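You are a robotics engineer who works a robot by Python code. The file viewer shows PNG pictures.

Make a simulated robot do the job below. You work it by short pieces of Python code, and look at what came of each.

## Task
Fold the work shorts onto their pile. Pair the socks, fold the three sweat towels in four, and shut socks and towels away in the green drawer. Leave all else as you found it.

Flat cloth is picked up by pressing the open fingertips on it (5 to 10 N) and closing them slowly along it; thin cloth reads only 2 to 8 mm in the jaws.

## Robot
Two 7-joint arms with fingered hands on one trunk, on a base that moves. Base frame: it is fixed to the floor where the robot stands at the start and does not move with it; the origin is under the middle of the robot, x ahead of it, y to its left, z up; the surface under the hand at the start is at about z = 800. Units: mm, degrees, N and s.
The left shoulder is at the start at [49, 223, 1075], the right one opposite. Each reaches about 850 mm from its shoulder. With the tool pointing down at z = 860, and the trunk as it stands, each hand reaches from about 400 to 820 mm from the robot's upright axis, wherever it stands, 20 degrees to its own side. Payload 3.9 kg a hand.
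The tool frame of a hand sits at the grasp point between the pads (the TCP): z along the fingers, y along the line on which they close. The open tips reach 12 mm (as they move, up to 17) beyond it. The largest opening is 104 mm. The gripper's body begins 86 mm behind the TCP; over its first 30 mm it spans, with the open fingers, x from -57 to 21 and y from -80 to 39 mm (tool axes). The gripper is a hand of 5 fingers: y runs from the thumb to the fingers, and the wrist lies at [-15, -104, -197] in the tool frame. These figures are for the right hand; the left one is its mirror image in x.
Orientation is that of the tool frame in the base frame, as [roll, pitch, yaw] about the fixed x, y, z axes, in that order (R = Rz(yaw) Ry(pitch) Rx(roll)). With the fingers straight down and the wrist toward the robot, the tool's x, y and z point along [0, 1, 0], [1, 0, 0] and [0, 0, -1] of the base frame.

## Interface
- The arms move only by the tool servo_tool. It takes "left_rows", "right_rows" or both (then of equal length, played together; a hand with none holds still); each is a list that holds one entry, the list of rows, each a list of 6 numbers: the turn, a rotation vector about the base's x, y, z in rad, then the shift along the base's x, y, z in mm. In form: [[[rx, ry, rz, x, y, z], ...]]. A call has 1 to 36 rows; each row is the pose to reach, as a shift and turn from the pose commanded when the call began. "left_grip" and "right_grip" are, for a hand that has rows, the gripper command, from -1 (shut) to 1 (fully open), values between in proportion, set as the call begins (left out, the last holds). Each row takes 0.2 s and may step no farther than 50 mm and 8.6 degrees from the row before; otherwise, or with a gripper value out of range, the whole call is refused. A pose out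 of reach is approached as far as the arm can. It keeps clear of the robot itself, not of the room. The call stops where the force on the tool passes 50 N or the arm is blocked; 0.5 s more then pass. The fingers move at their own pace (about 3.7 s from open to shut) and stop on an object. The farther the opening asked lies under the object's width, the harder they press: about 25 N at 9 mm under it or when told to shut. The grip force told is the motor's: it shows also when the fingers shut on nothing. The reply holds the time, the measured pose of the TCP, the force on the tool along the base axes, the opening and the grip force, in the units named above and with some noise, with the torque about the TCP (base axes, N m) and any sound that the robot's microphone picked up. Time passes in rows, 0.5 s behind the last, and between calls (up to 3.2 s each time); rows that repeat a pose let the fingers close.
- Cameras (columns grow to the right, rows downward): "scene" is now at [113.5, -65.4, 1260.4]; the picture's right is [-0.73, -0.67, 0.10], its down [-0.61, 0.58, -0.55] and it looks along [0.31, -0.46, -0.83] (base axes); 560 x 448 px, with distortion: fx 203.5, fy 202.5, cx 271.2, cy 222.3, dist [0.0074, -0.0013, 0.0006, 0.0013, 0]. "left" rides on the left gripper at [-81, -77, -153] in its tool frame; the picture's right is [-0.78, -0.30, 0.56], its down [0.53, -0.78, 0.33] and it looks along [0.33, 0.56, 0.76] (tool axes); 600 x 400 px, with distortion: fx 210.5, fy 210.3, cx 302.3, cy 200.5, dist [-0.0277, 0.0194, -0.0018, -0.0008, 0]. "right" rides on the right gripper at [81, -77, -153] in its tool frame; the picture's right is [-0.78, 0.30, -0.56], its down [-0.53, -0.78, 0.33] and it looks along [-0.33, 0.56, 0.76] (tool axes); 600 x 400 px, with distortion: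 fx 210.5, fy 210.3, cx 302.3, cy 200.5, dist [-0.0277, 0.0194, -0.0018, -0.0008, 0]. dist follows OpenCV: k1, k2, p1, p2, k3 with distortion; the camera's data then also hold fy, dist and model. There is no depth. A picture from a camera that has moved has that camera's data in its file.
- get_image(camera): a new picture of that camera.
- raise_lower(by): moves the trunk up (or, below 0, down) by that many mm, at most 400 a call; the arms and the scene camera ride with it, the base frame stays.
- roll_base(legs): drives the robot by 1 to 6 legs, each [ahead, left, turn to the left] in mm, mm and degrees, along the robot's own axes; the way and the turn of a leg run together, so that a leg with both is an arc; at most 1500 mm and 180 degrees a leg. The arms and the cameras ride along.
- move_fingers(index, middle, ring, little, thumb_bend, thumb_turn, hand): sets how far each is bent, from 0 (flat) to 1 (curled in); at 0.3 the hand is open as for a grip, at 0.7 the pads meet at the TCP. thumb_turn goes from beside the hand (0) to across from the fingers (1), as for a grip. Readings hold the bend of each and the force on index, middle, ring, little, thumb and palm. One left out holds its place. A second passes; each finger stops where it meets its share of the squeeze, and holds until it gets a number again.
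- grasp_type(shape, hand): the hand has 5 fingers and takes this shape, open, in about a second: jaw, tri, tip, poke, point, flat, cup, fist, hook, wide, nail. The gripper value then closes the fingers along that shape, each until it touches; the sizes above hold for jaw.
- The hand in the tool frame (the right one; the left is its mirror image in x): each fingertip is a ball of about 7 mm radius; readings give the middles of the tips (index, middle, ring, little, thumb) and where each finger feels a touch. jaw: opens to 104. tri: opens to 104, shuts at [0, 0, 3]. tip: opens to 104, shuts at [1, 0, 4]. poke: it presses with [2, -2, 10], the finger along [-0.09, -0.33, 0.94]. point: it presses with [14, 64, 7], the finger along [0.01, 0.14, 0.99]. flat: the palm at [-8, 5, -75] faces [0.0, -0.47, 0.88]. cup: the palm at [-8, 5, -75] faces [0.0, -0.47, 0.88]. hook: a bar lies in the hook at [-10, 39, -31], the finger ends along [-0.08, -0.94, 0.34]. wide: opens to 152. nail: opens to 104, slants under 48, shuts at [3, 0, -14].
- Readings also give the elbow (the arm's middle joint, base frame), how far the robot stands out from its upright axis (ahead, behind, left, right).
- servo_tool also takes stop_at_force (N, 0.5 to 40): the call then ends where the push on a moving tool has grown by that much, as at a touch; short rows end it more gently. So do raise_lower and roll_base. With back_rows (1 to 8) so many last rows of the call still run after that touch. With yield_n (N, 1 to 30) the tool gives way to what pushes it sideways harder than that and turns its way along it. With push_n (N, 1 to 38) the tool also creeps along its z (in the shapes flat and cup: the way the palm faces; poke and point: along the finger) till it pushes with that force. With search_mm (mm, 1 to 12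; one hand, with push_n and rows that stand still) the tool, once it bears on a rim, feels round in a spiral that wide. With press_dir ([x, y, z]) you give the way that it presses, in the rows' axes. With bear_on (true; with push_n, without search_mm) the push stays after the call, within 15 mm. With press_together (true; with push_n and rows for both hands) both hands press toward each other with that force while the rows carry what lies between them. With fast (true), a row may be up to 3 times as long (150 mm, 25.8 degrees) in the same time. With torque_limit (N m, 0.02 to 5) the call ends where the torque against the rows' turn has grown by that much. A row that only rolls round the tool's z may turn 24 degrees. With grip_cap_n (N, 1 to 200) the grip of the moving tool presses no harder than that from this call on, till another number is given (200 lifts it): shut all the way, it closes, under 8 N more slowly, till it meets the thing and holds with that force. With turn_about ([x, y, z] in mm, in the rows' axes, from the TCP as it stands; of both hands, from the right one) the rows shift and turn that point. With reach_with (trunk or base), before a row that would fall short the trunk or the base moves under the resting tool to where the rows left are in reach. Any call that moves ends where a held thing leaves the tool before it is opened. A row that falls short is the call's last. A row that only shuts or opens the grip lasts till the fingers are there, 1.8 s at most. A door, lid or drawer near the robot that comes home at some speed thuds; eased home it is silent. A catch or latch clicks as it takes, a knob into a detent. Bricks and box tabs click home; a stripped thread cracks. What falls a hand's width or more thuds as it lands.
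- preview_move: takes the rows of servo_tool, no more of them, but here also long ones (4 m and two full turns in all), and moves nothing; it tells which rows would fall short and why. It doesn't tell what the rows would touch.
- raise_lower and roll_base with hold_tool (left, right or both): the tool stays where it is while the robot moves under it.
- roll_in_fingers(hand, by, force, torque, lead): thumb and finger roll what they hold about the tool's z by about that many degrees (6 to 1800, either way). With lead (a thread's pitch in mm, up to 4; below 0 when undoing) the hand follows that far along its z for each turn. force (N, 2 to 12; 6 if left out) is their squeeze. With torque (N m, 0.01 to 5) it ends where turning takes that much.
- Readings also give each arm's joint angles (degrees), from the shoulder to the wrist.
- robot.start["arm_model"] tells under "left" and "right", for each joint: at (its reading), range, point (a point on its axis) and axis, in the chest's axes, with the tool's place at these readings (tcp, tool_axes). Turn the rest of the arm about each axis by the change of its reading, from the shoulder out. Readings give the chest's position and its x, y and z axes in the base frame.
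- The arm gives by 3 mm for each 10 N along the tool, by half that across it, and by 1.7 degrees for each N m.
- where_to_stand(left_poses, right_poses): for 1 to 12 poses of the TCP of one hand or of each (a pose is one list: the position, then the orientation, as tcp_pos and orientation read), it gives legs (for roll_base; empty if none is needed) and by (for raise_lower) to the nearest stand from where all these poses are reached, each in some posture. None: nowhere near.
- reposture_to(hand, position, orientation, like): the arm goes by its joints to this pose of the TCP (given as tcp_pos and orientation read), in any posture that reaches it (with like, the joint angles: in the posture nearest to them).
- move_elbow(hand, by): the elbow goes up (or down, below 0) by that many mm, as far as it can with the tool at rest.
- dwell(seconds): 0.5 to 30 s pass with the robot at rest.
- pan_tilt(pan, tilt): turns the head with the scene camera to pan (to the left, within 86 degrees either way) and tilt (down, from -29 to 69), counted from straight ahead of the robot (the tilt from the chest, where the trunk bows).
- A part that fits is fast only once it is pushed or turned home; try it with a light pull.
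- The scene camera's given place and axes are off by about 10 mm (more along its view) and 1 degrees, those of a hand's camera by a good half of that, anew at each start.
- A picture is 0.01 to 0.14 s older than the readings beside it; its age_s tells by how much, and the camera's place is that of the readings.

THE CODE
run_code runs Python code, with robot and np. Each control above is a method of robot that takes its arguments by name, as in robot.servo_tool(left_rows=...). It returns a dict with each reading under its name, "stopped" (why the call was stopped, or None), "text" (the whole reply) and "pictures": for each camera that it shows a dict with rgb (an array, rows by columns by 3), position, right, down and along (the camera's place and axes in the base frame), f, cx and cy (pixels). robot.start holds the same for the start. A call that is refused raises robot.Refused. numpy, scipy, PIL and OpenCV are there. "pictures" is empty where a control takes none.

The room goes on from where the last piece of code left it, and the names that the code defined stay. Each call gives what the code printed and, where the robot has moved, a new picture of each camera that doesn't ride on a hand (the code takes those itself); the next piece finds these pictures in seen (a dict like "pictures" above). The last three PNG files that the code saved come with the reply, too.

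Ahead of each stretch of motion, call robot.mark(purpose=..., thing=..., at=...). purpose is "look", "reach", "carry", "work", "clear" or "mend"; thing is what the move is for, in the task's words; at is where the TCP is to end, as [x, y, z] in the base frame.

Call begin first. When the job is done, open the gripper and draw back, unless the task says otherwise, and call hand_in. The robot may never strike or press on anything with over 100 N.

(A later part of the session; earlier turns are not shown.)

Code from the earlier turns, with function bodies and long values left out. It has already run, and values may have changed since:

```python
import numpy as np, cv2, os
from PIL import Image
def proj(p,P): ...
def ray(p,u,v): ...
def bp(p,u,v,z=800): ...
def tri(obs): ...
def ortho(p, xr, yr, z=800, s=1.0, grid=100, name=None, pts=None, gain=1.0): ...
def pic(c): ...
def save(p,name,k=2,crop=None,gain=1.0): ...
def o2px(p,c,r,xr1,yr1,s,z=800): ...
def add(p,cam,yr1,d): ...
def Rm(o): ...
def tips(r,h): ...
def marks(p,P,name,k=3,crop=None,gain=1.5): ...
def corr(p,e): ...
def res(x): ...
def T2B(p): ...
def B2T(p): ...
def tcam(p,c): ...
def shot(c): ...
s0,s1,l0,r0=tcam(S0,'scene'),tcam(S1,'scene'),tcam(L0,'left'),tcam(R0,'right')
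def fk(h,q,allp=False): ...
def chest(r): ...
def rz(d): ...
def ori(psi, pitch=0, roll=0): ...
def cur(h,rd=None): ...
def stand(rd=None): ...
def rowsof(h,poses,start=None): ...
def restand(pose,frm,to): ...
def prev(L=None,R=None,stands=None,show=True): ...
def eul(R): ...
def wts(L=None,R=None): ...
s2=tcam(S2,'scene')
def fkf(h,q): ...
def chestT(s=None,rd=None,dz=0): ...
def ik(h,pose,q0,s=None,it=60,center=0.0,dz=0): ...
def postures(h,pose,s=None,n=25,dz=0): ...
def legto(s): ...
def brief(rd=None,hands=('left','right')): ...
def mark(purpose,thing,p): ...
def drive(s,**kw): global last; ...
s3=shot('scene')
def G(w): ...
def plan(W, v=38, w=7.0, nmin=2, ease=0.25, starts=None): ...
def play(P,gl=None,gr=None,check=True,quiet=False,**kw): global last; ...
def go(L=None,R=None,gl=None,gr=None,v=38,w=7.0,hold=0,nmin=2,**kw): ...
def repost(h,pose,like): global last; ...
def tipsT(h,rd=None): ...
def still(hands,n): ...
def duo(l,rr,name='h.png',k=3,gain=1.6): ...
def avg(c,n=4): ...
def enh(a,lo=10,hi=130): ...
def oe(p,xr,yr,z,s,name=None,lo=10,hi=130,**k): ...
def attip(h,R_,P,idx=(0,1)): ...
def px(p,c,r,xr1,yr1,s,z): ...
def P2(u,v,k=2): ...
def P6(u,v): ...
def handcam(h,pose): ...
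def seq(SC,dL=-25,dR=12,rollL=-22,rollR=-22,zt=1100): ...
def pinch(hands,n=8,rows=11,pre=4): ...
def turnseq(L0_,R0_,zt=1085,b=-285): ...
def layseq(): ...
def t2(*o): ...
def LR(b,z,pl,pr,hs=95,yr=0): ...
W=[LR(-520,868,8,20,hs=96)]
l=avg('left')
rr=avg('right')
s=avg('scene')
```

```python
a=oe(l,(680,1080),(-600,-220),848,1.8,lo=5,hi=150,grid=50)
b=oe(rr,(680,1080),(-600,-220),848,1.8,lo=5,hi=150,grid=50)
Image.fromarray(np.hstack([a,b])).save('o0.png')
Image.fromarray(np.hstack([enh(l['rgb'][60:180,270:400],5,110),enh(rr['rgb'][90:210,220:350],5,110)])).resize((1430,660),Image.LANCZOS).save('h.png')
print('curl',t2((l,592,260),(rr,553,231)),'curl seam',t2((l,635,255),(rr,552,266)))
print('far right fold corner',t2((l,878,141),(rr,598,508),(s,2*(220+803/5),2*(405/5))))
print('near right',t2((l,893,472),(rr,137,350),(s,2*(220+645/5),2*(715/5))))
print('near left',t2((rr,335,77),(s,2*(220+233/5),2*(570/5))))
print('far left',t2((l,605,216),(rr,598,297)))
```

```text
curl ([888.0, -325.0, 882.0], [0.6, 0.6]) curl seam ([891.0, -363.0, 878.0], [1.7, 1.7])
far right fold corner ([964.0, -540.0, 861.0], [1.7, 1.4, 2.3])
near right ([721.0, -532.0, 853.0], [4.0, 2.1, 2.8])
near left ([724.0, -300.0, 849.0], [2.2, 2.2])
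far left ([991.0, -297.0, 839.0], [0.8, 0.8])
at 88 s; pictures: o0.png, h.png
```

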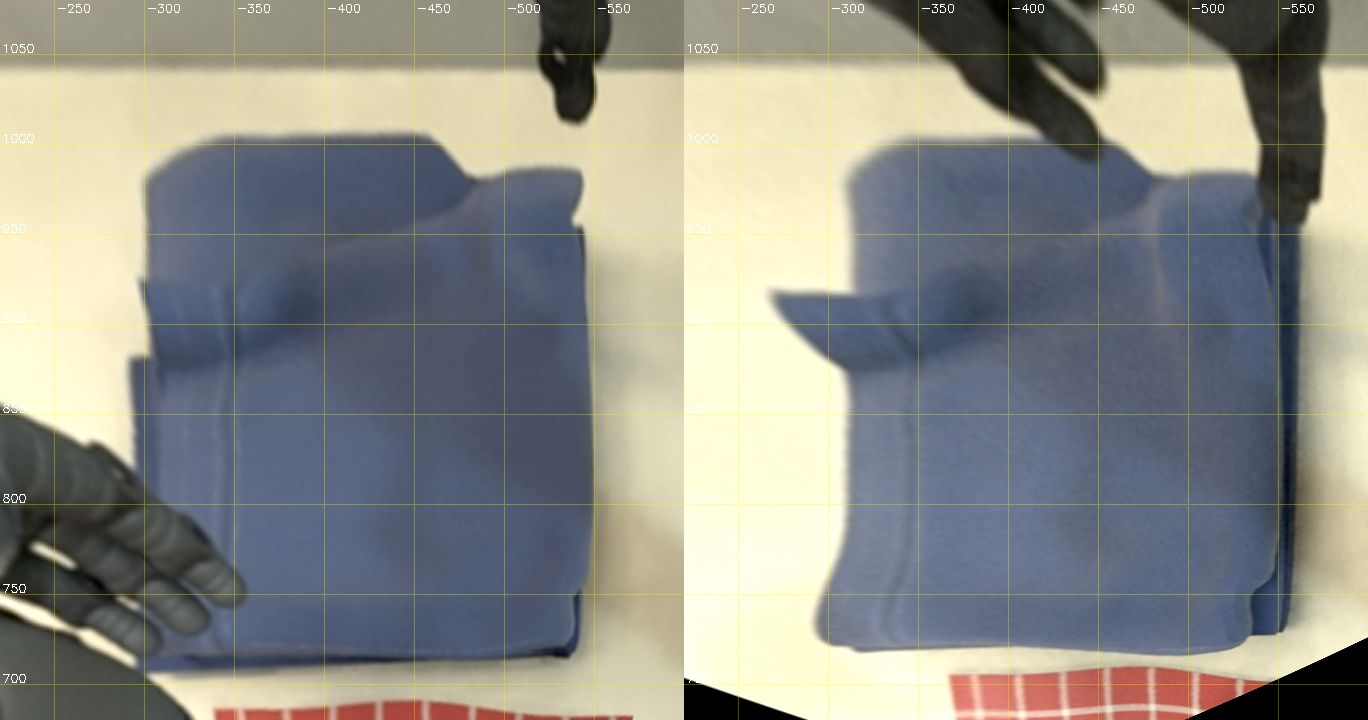

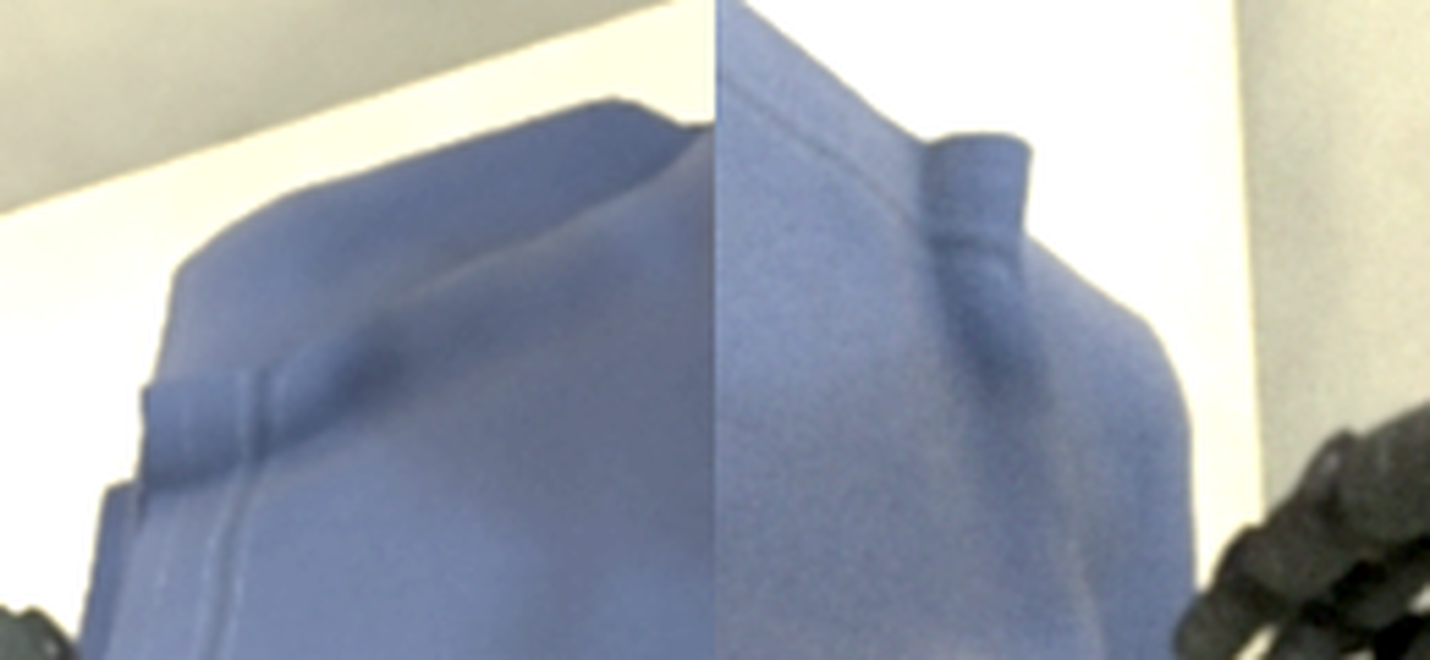

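```python
print('left leg foot',bp(s2,*P2(322,458),0).round(),bp(s2,*P2(280,455),0).round(),'S1',bp(s1,*P2(440,522),0).round(),bp(s1,*P2(407,508),0).round())
print('right leg foot',bp(s2,*P2(862,562),0).round(),bp(s0,*P6(930,1090),0).round())
for z in(150,230):
    print(z,[np.round(rz(-11.3)@bp(s2,*P2(u,v),z)).astype(int).tolist()[:2] for u,v in((545,540),(500,553),(462,580),(440,625),(650,620))])
SP=s
save(s,'s.png',k=9,crop=(390,110,510,190),gain=1.8)
_=ortho(s,(350,1050),(-950,-250),z=803,s=1.6,name='o0.png',gain=1.4,grid=50)
```

```text
left leg foot [401. 832.   0.] [384. 973.   0.] S1 [407. 826.   0.] [379. 970.   0.]
right leg foot [ 399. -868.    0.] [ 394. -866.    0.]
150 [[267, 3], [234, 123], [166, 219], [58, 267], [69, -259]]
230 [[257, 2], [226, 114], [163, 203], [63, 248], [73, -240]]
at 88 s; pictures: s.png, o0.png
```

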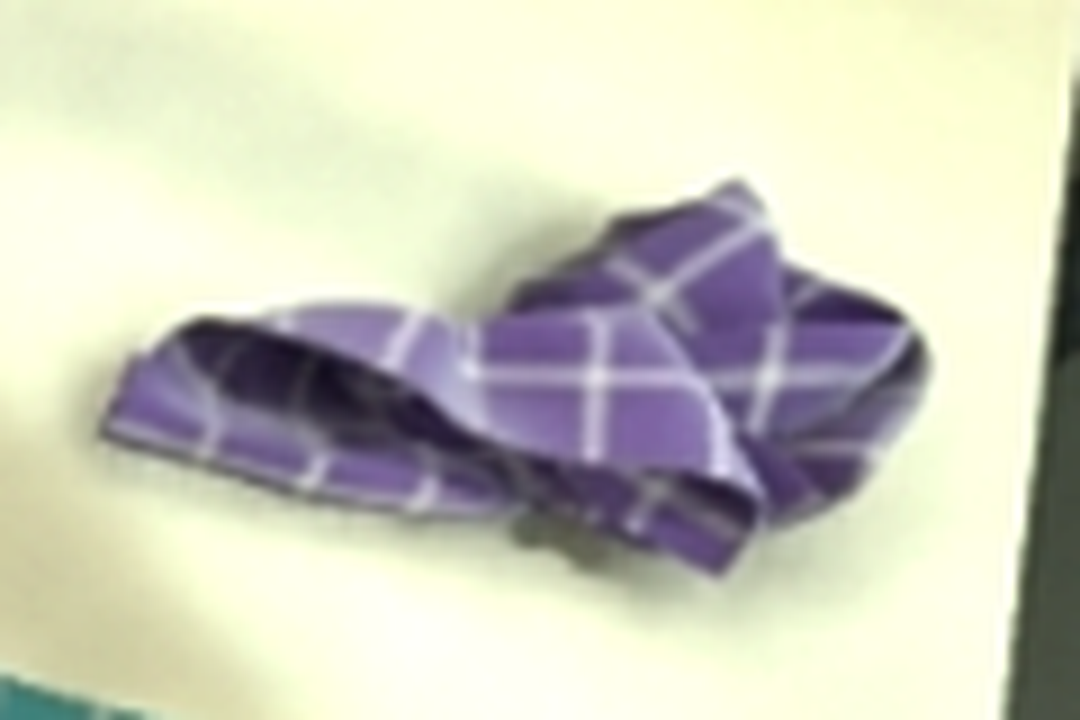

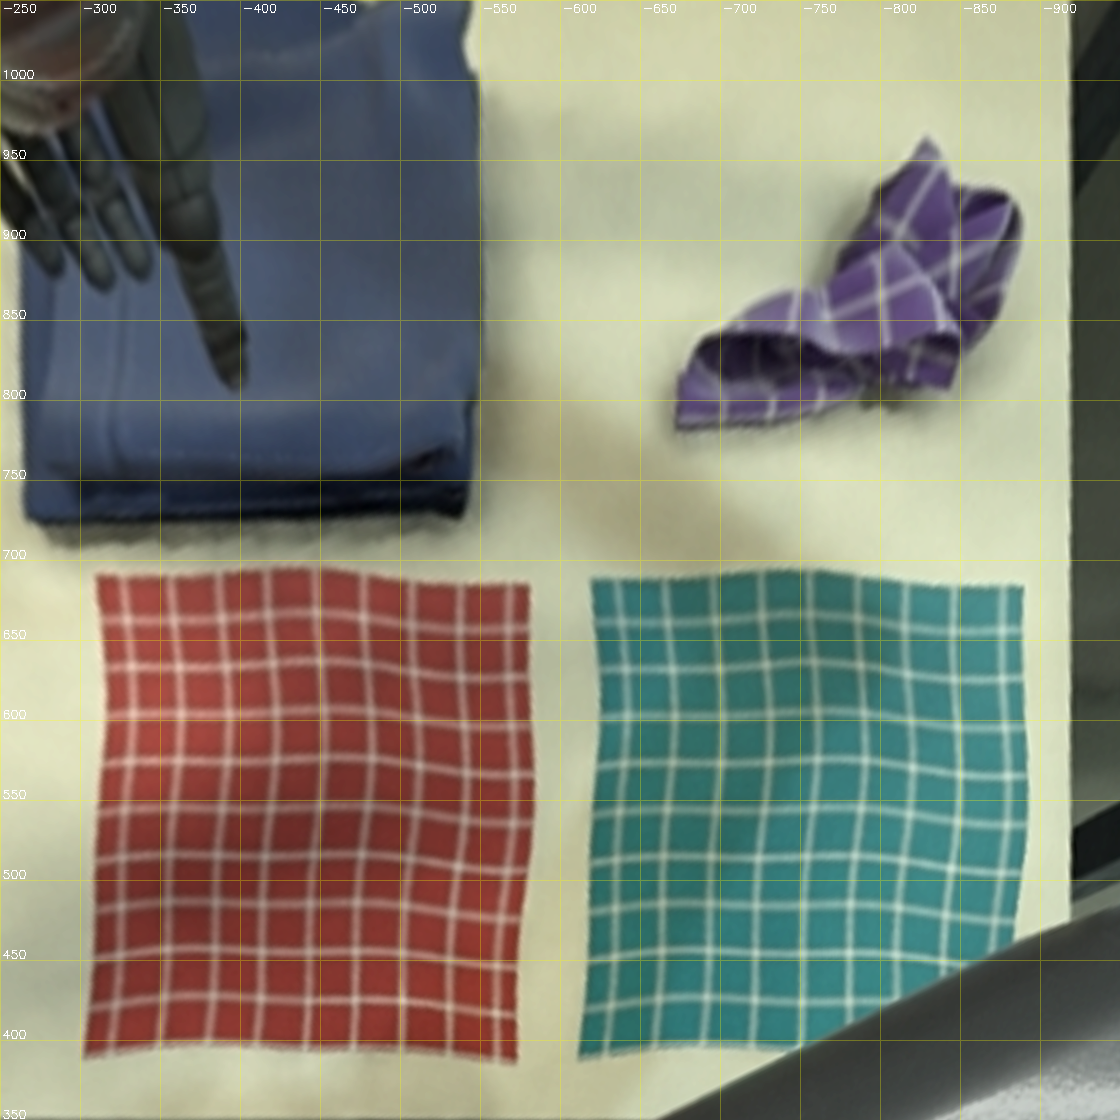

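```python
OS=ori(35,-8)
SS=np.array([150,590,10.])
SLpre=([479,611,900],ori(-60));SRpre=([760,474,900],ori(5))
Lc=restand(SLpre,SS,stand());Lc=(Lc[0]+[0,0,20],Lc[1]);print(Lc[0])
mark('work','work shorts',attip('right',OS,[925,-328,861])[0])
go(L=[([600,-400,950],ori(-10)),([545,-420,935],ori(-35)),([540,-425,930],ori(-40)),([535,-430,930],ori(-42)),([535,-430,930],ori(-44))],
   R=[attip('right',OS,[845,-360,915]),attip('right',OS,[852,-328,865]),attip('right',OS,[890,-328,861]),attip('right',OS,[925,-328,860]),attip('right',OS,[925,-335,905])],v=26,w=8)
rr=avg('right');s=avg('scene');save(rr,'r.png',gain=2);save(s,'s.png',k=5,crop=(220,0,420,180),gain=2.2)
```

```text
[ 510.00260776 -461.78338242  920.        ]
t 93.5 stopped None stand [ 199.2 -571.6   25.8] chestz 1079.3 {}
  left [ 534.1 -429.2  929.7] z [ 0.  0. -1.] psi -44 F [0.1 0.  0.3] gap 45.6 grip 0.0 ff [0.1, 0.1, 0.0, 0.1, 0.1, 0.0] q [99, 32, -80, 125, 81, -64, 26]
  right [ 898.8 -348.9  913. ] z [-0.11 -0.09 -0.99] psi 35 F [-0.2 -0.   0. ] gap 45.6 grip 0.1 ff [0.0, 0.0, 0.0, 0.0, 0.1, 0.0] q [95, 8, -64, 36, 59, -75, 16]
  extra {"left joints allow a turn about the tool's z of": [190.0, -160.0], "right joints allow a turn about the tool's z of": [40.0, -20.0]}
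at 94 s; pictures: scene, r.png, s.png
```

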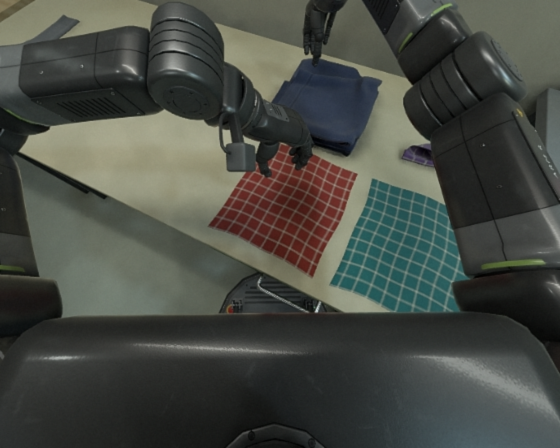

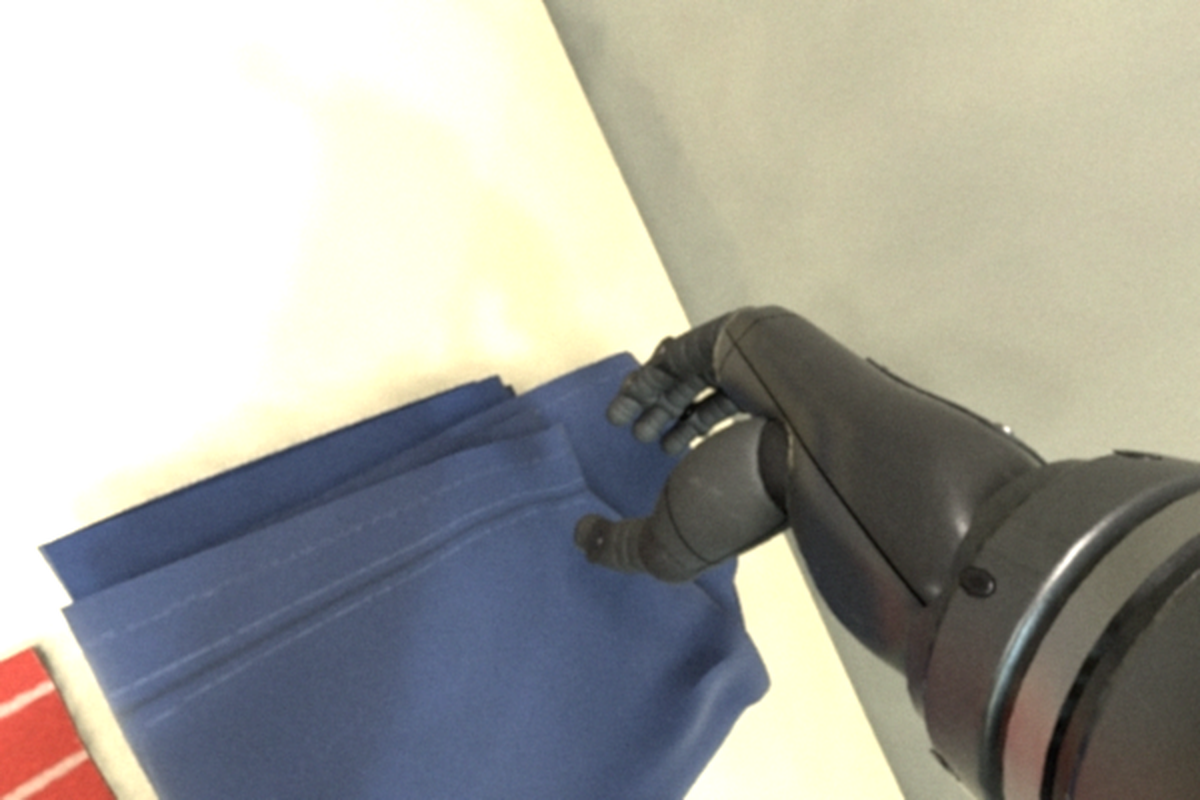

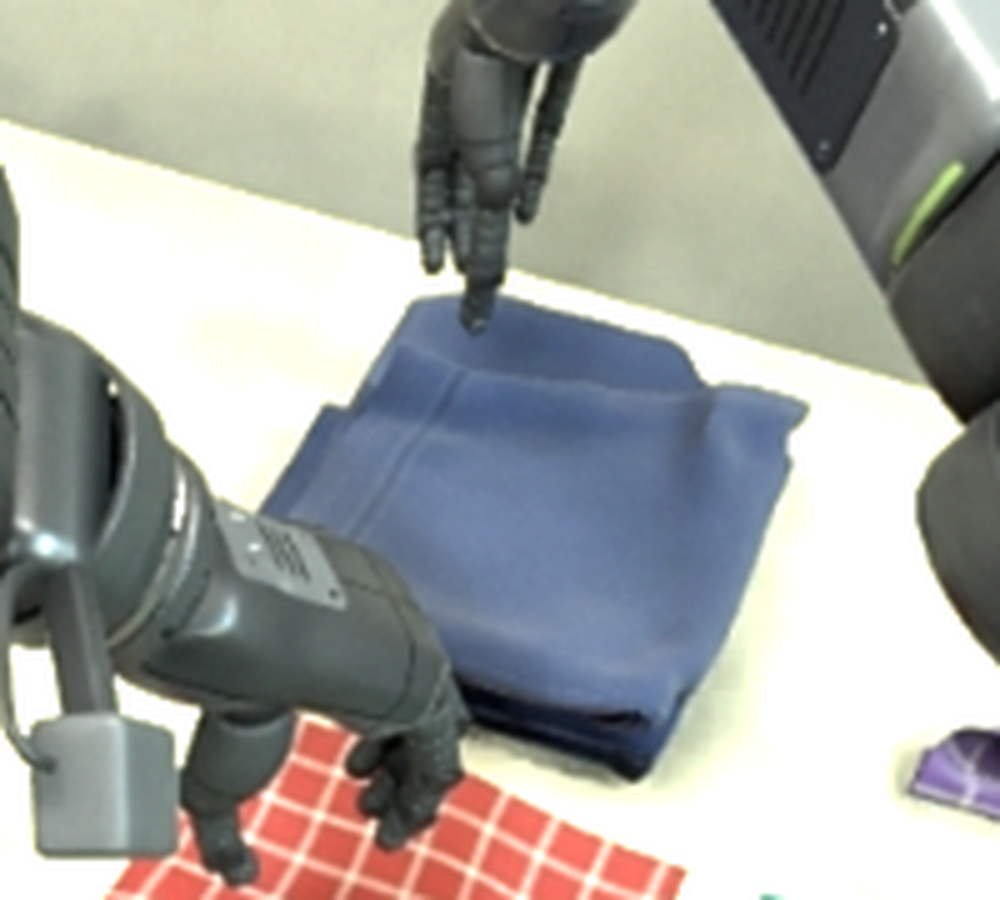

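```python
mark('reach','socks',[479,611,900])
drive(SS)
s=avg('scene');l=avg('left');rr=avg('right')
a=ortho(s,(400,960),(380,880),z=802,s=1.4,gain=1.4,grid=50)
b=ortho(rr,(400,960),(380,880),z=802,s=1.4,gain=1.4,grid=50)
Image.fromarray(np.hstack([a,b])).save('o0.png')
_=ortho(s3,(400,960),(380,880),z=802,s=1.8,gain=1.4,grid=50,name='o1.png')
```

```text
t 99.6 stopped None stand [143.7 593.8  10.3] chestz 1079.3 {}
  left [506.9 635.7 929.1] z [ 0.  0. -1.] psi -60 F [0.2 0.  0.1] gap 45.6 grip 0.1 ff [0.0, 0.1, 0.0, 0.1, 0.0, 0.1] q [99, 32, -80, 125, 81, -64, 26]
  right [879.4 614.9 912.8] z [-0.13 -0.05 -0.99] psi 20 F [0.  0.  0.2] gap 45.6 grip 0.1 ff [0.0, 0.0, 0.1, 0.0, 0.0, 0.0] q [95, 8, -64, 36, 59, -74, 16]
at 100 s; pictures: scene, o0.png, o1.png
```

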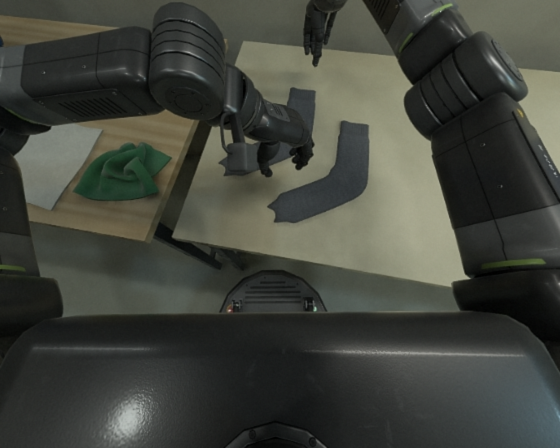

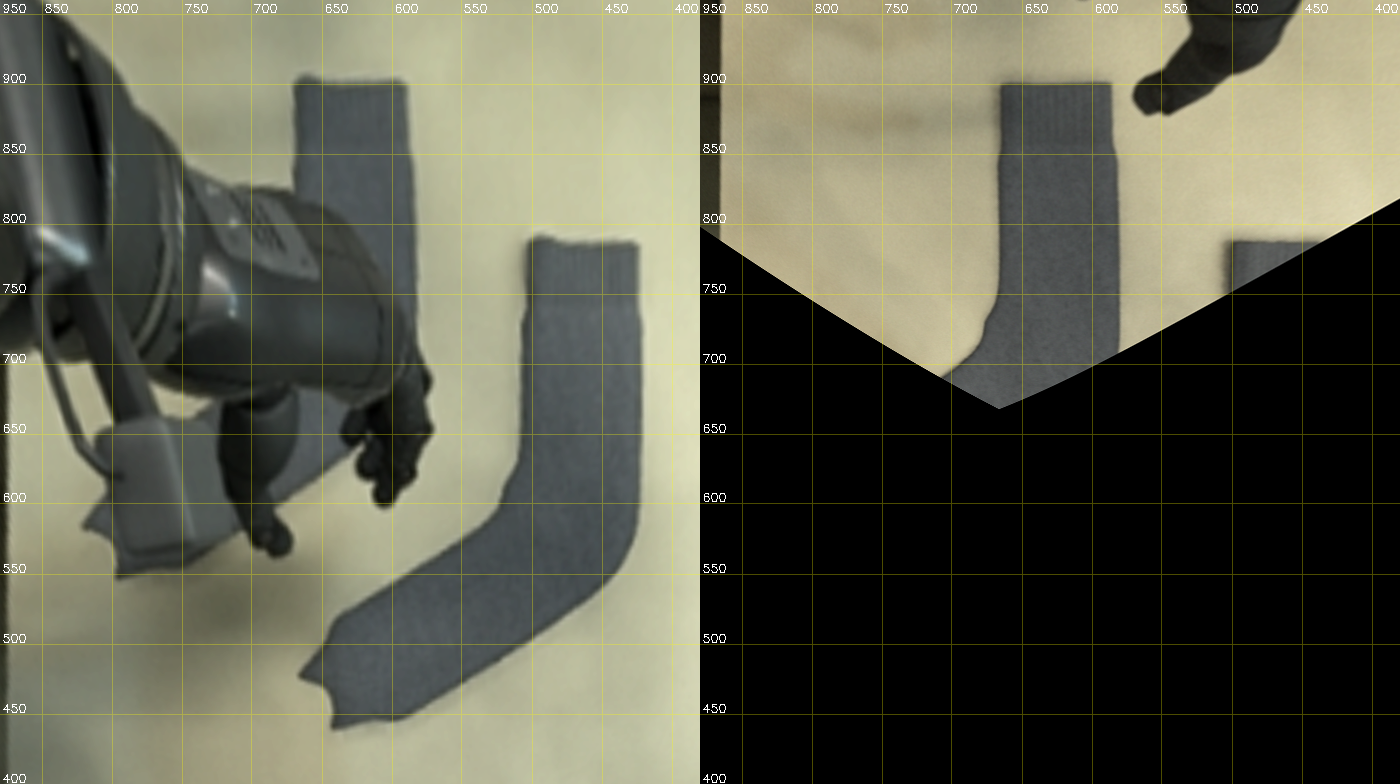

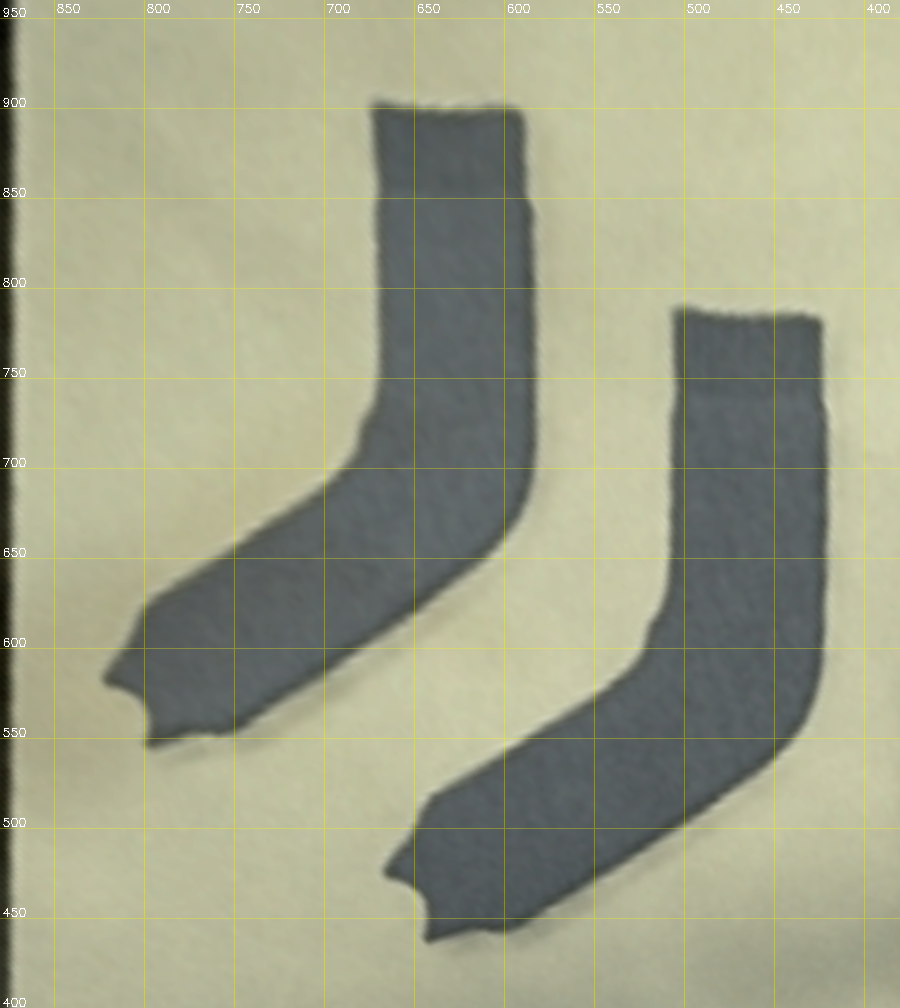

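```python
def pinch2(shift,w,n=6,pre=4):
    # shift: {hand: mm along tool y during closing}
    hands=list(shift)
    play(still(hands,pre),push_n=n,check=False,quiet=True)
    k=w/28/0.2;rows=int(np.ceil(k))+2;P={}
    for h in hands:
        p,R_=cur(h);y=R_[:,1]*[1,1,0];y/=np.linalg.norm(y)
        P[h]=[(p+y*shift[h]*min(1,(i+1)/k),R_) for i in range(rows)]
    play(P,gl=-1,gr=-1,push_n=n,check=False)
OL=ori(-59);OR=ori(5)
mark('reach','socks',[482,600,813])
go(L=[([490,612,880],OL),([482,600,845],OL),([482,600,818],OL)],R=[([790,510,885],ori(10)),([750,472,845],OR),([750,472,818],OR)],gl=G(36),gr=G(36),v=35)
pinch2({'left':17,'right':-17},36)
l=avg('left');rr=avg('right');duo(l,rr,gain=2)
```

```text
t 102.5 stopped None stand [143.7 593.9  10.3] chestz 1078.8 {}
  left [482.1 600.  817.6] z [ 0.  0. -1.] psi -59 F [ 0.2 -0.1  0.4] gap 36.0 grip 0.0 ff [0.0, 0.1, 0.1, 0.0, 0.0, 0.0] q [87, 26, -91, 127, 57, -60, 37]
  right [749.9 471.7 818. ] z [-0.  0. -1.] psi 5 F [-0.1 -0.   0.4] gap 37.2 grip 0.0 ff [0.0, 0.0, 0.0, 0.0, 0.0, 0.1] q [71, 48, -65, 103, 44, -78, 57]
  extra {"left joints allow a turn about the tool's z of": [210.0, -120.0], "right joints allow a turn about the tool's z of": [140.0, -150.0]}
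t 106.2 stopped None stand [143.7 593.9  10.3] chestz 1078.9 {}
  left [491.4 586.1 814.3] z [ 0.  0. -1.] psi -59 F [1.3 1.2 7.8] gap 0.0 grip 25.1 ff [0.0, 0.0, 0.1, 0.0, 0.1, 0.0] q [86, 23, -91, 124, 56, -60, 37]
  right [734.  471.7 813.9] z [-0.  0. -1.] psi 5 F [0.1 0.6 6. ] gap 0.0 grip 24.4 ff [0.0, 0.0, 0.0, 0.0, 0.0, 0.0] q [70, 49, -65, 107, 42, -78, 59]
  extra {'left_mean force': [-0.07, 0.14, 7.32], 'right_mean force': [0.85, -0.1, 7.16], "left joints allow a turn about the tool's z of": [200.0, -130.0], "right joints allow a turn about the tool's z of": [130.0, -200.0]}
at 106 s; pictures: scene, h.png
```

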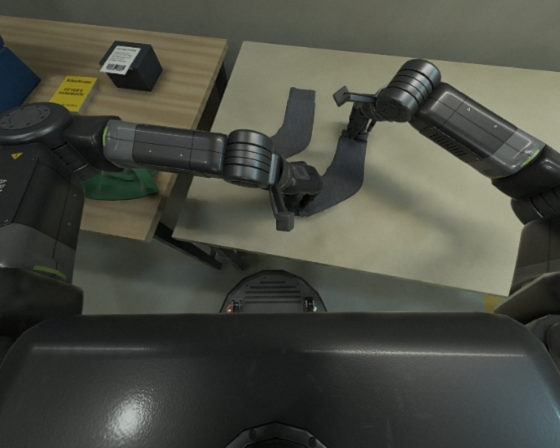

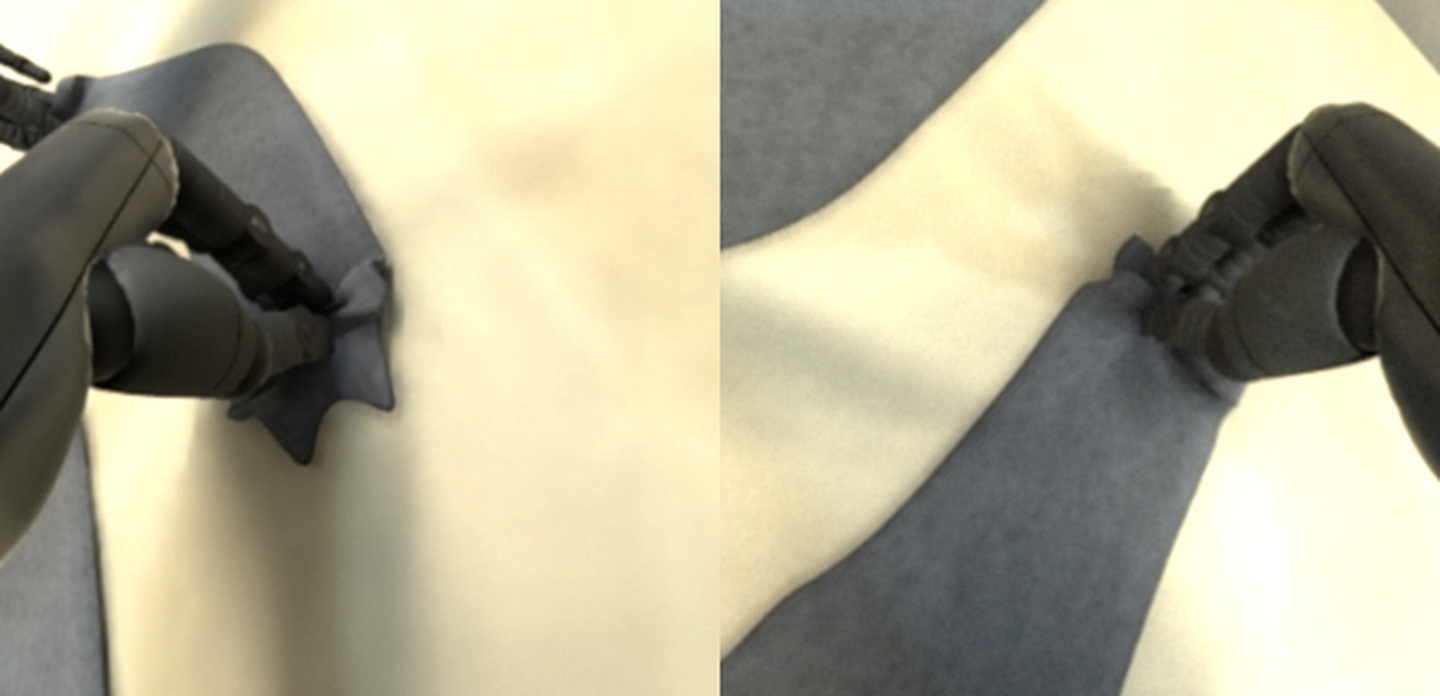

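```python
pL0=cur('left')[0];pR0=cur('right')[0]
tL=pL0+[109,157,0];tR=pR0+[113,164,0];nn=np.array([.443,.897,0])
mark('carry','socks',tL+[0,0,4])
go(L=[(pL0+[3,4,55],OL),(tL-100*nn+[0,0,122],OL)],R=[(pR0+[3,4,55],OR),(tR-100*nn+[0,0,122],OR)],v=25)
l=avg('left');rr=avg('right');s=avg('scene');save(l,'l.png',gain=1.6);save(rr,'r.png',gain=1.6);save(s,'s.png',k=5,crop=(190,50,410,230),gain=1.8)
```

```text
t 109.1 stopped None stand [143.7 593.9  10.3] chestz 1079.5 {}
  left [555.8 653.9 932.7] z [-0.  0. -1.] psi -59 F [0.2 0.  0. ] gap 0.0 grip 24.9 ff [0.0, 0.1, 0.0, 0.0, 0.0, 0.0] q [98, 32, -79, 115, 85, -64, 15]
  right [802.  545.7 932.4] z [ 0. -0. -1.] psi 5 F [-0.5 -0.   0.3] gap 0.0 grip 24.9 ff [0.1, 0.1, 0.1, 0.0, 0.1, 0.1] q [87, 31, -63, 86, 48, -88, 51]
  extra {"left joints allow a turn about the tool's z of": [180.0, -170.0], "right joints allow a turn about the tool's z of": [100.0, -100.0]}
at 109 s; pictures: scene, l.png, r.png, s.png
```

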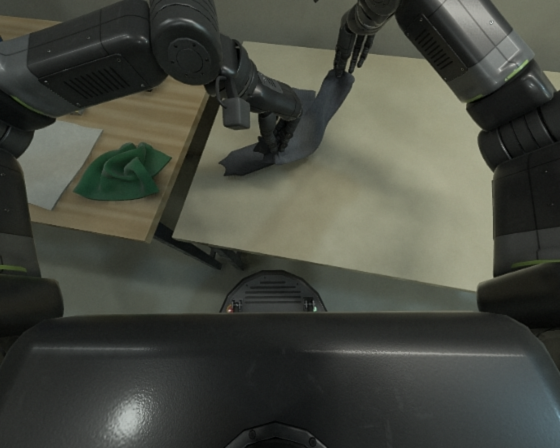

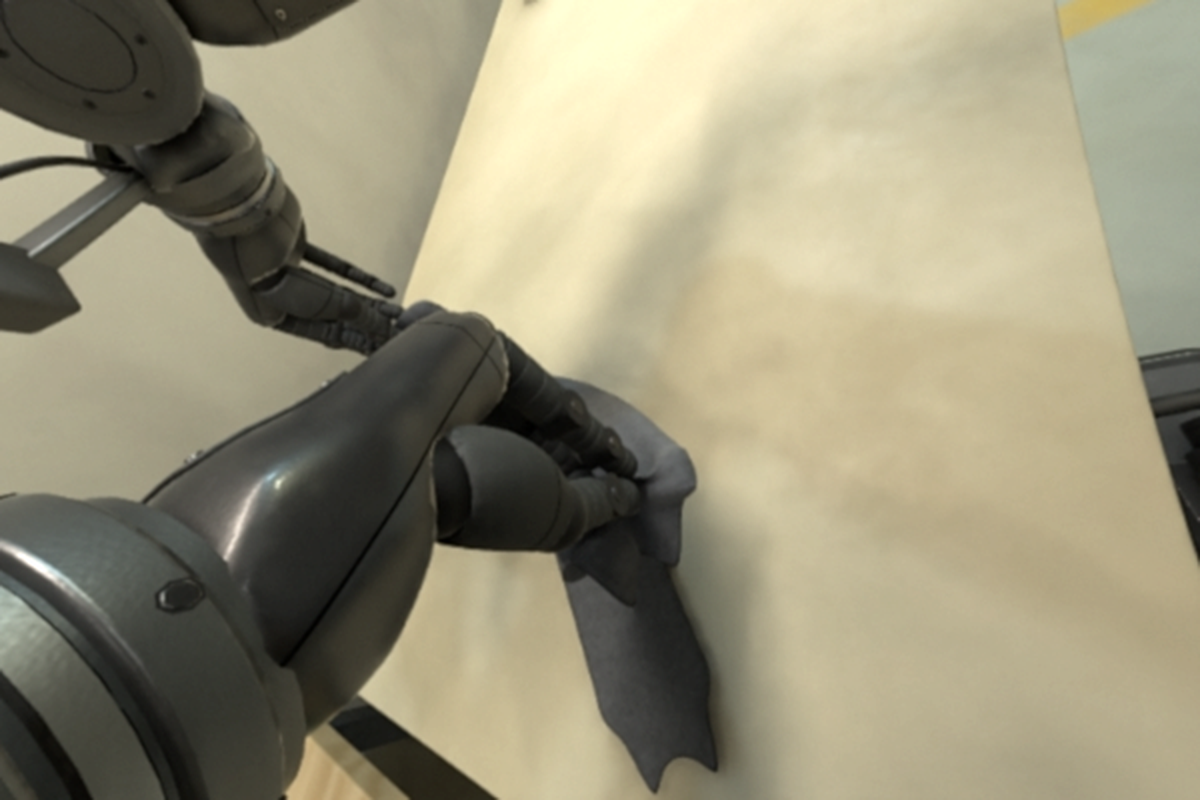

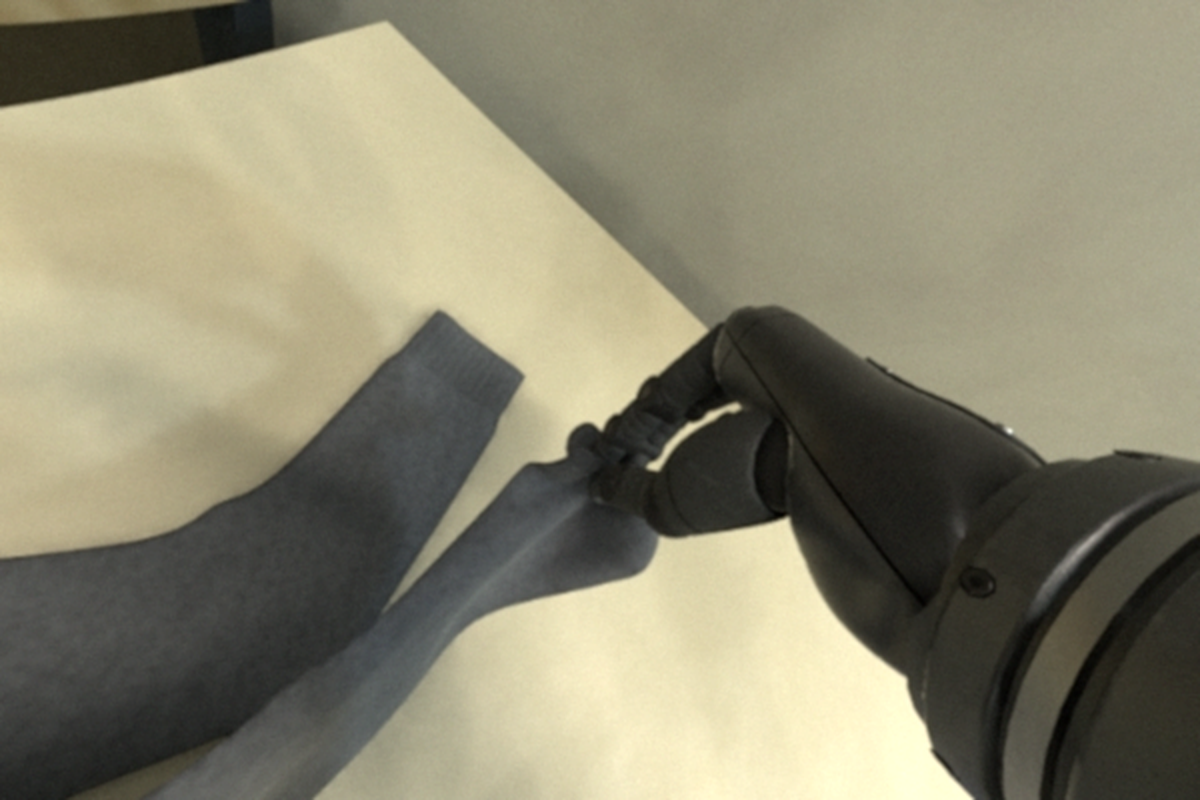

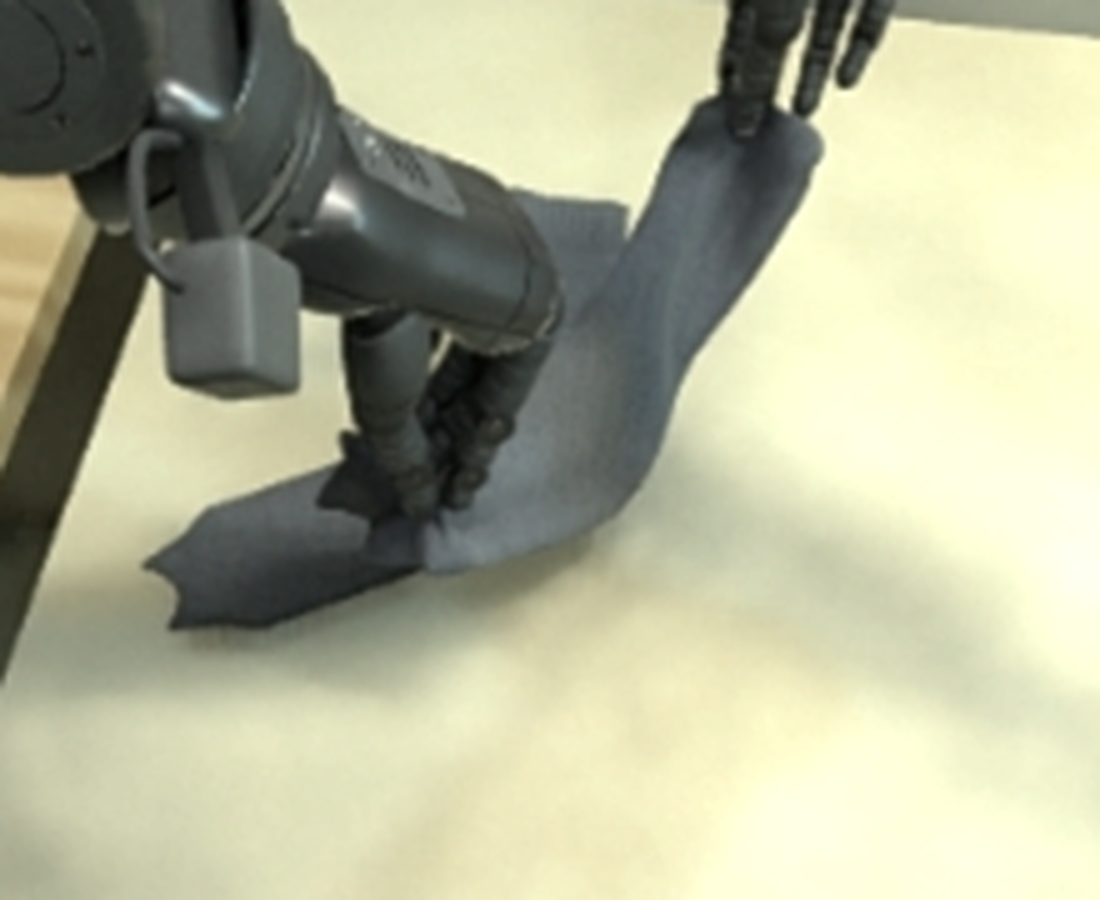

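```python
st_=[(-82,92),(-50,62),(-14,26),(0,6)]
go(L=[(tL+d*nn+[0,0,z],OL) for d,z in st_],R=[(tR+d*nn+[0,0,z],OR) for d,z in st_],v=20)
l=avg('left');rr=avg('right');s=avg('scene')
a=oe(l,(520,800),(560,860),805,2.2,lo=5,hi=160,grid=50);b=oe(rr,(660,940),(520,820),805,2.2,lo=5,hi=160,grid=50)
Image.fromarray(np.hstack([a,b])).save('o0.png');save(s,'s.png',k=5,crop=(190,50,410,230),gain=1.8)
```

```text
t 111.8 stopped None stand [143.7 593.9  10.3] chestz 1079.3 {}
  left [600. 743. 820.] z [-0.  0. -1.] psi -59 F [ 0.3 -0.3  1. ] gap 0.0 grip 25.0 ff [0.1, 0.1, 0.1, 0.1, 0.0, 0.0] q [85, 42, -84, 106, 84, -54, -7]
  right [846.8 635.9 819.8] z [-0. -0. -1.] psi 5 F [-0.3  0.   0.4] gap 0.0 grip 25.2 ff [0.1, 0.0, 0.1, 0.0, 0.0, 0.0] q [82, 14, -69, 62, 40, -73, 52]
  extra {"left joints allow a turn about the tool's z of": [170.0, -160.0], "right joints allow a turn about the tool's z of": [50.0, -70.0]}
at 112 s; pictures: scene, o0.png, s.png
```

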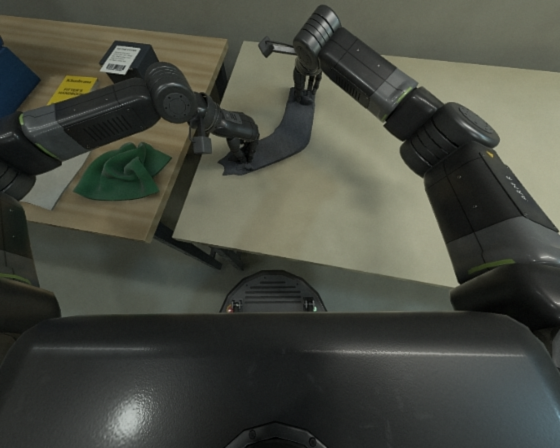

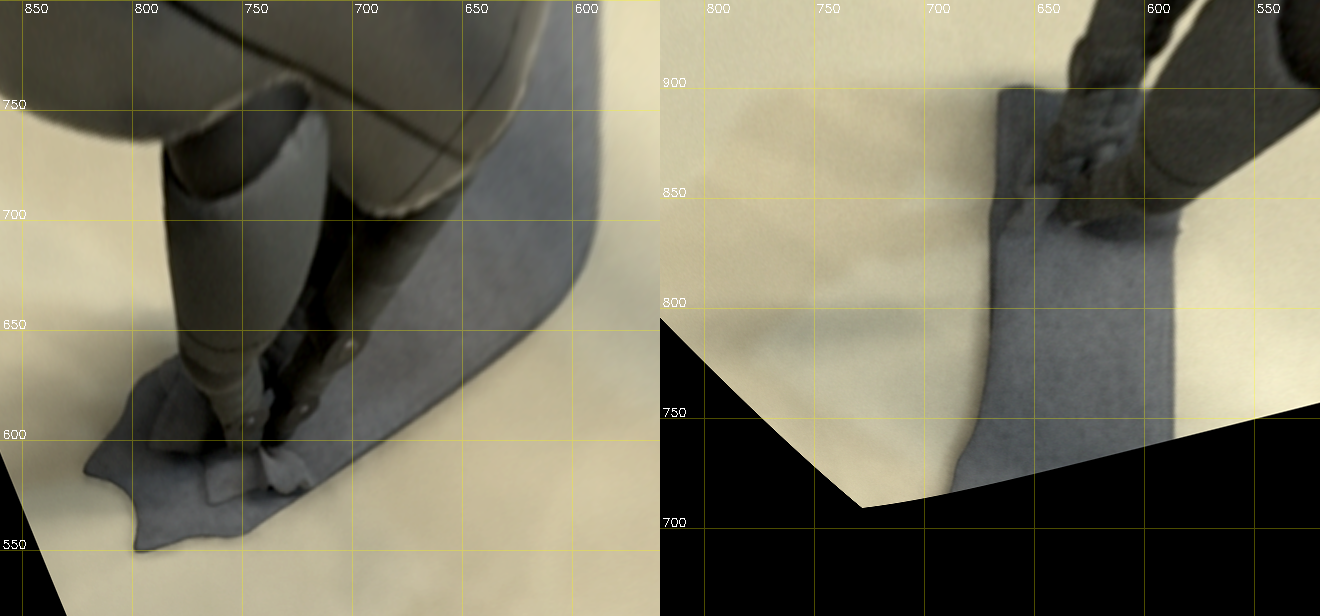

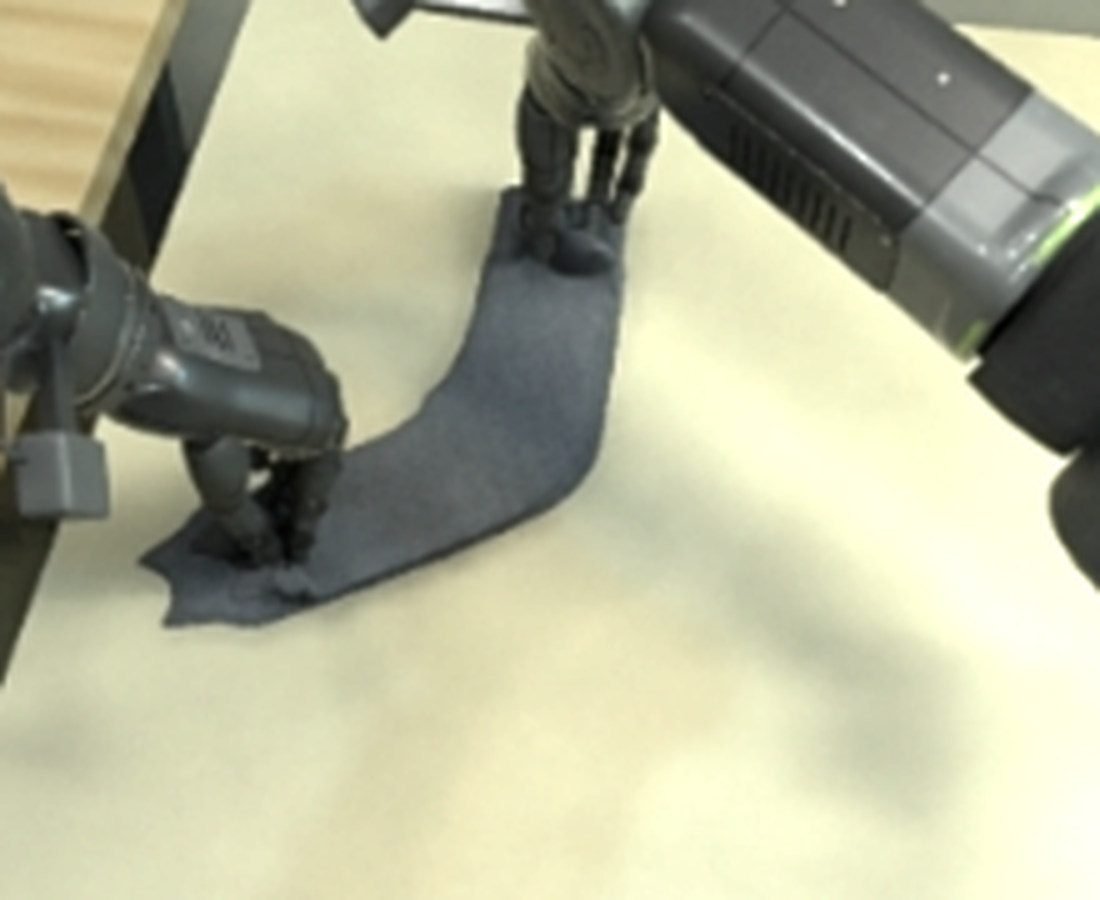

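```python
def unpinch(shift,w,dz=-1.5):
    k=w/28/0.2;rows=int(np.ceil(k))+1;P={}
    for h in shift:
        p,R_=cur(h);y=R_[:,1]*[1,1,0];y/=np.linalg.norm(y)
        P[h]=[(p+y*shift[h]*min(1,(i+1)/k)+[0,0,dz],R_) for i in range(rows)]
    play(P,gl=G(w),gr=G(w),check=False)
mark('clear','socks',[590,758,860])
unpinch({'left':-17,'right':17},36)
go(L=[(cur('left')[0]+[0,0,45],OL)],R=[(cur('right')[0]+[0,0,45],OR)],v=25)
l=avg('left');rr=avg('right');s=avg('scene')
a=oe(l,(520,800),(560,860),805,2.2,lo=5,hi=160,grid=50);b=oe(rr,(660,940),(520,820),805,2.2,lo=5,hi=160,grid=50)
Image.fromarray(np.hstack([a,b])).save('o0.png');save(s,'s.png',k=5,crop=(190,50,410,230),gain=1.8)
```

```text
t 114.8 stopped None stand [143.7 593.9  10.3] chestz 1079.3 {}
  left [591.3 757.4 819. ] z [-0.  0. -1.] psi -59 F [0.3 0.1 0.4] gap 35.8 grip 0.0 ff [0.0, 0.0, 0.1, 0.0, 0.0, 0.0] q [84, 45, -83, 108, 85, -54, -8]
  right [863.2 636.7 818.6] z [-0. -0. -1.] psi 5 F [-0.3  0.1  0.4] gap 36.2 grip 0.1 ff [0.0, 0.0, 0.0, 0.1, 0.0, 0.0] q [82, 12, -69, 55, 40, -70, 49]
  extra {"left joints allow a turn about the tool's z of": [170.0, -160.0], "right joints allow a turn about the tool's z of": [40.0, -60.0]}
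t 115.6 stopped None stand [143.7 593.9  10.3] chestz 1079.3 {}
  left [590.7 757.2 864. ] z [-0. -0. -1.] psi -59 F [ 0.2  0.1 -0.2] gap 35.8 grip 0.0 ff [0.0, 0.0, 0.0, 0.0, 0.0, 0.0] q [88, 45, -80, 109, 89, -58, -8]
  right [863.  636.9 863.6] z [-0. -0. -1.] psi 5 F [-0.2  0.3  0.3] gap 36.0 grip 0.0 ff [0.0, 0.0, 0.1, 0.0, 0.0, 0.0] q [86, 12, -67, 56, 42, -74, 47]
  extra {"left joints allow a turn about the tool's z of": [170.0, -190.0], "right joints allow a turn about the tool's z of": [50.0, -60.0]}
at 116 s; pictures: scene, o0.png, s.png
```

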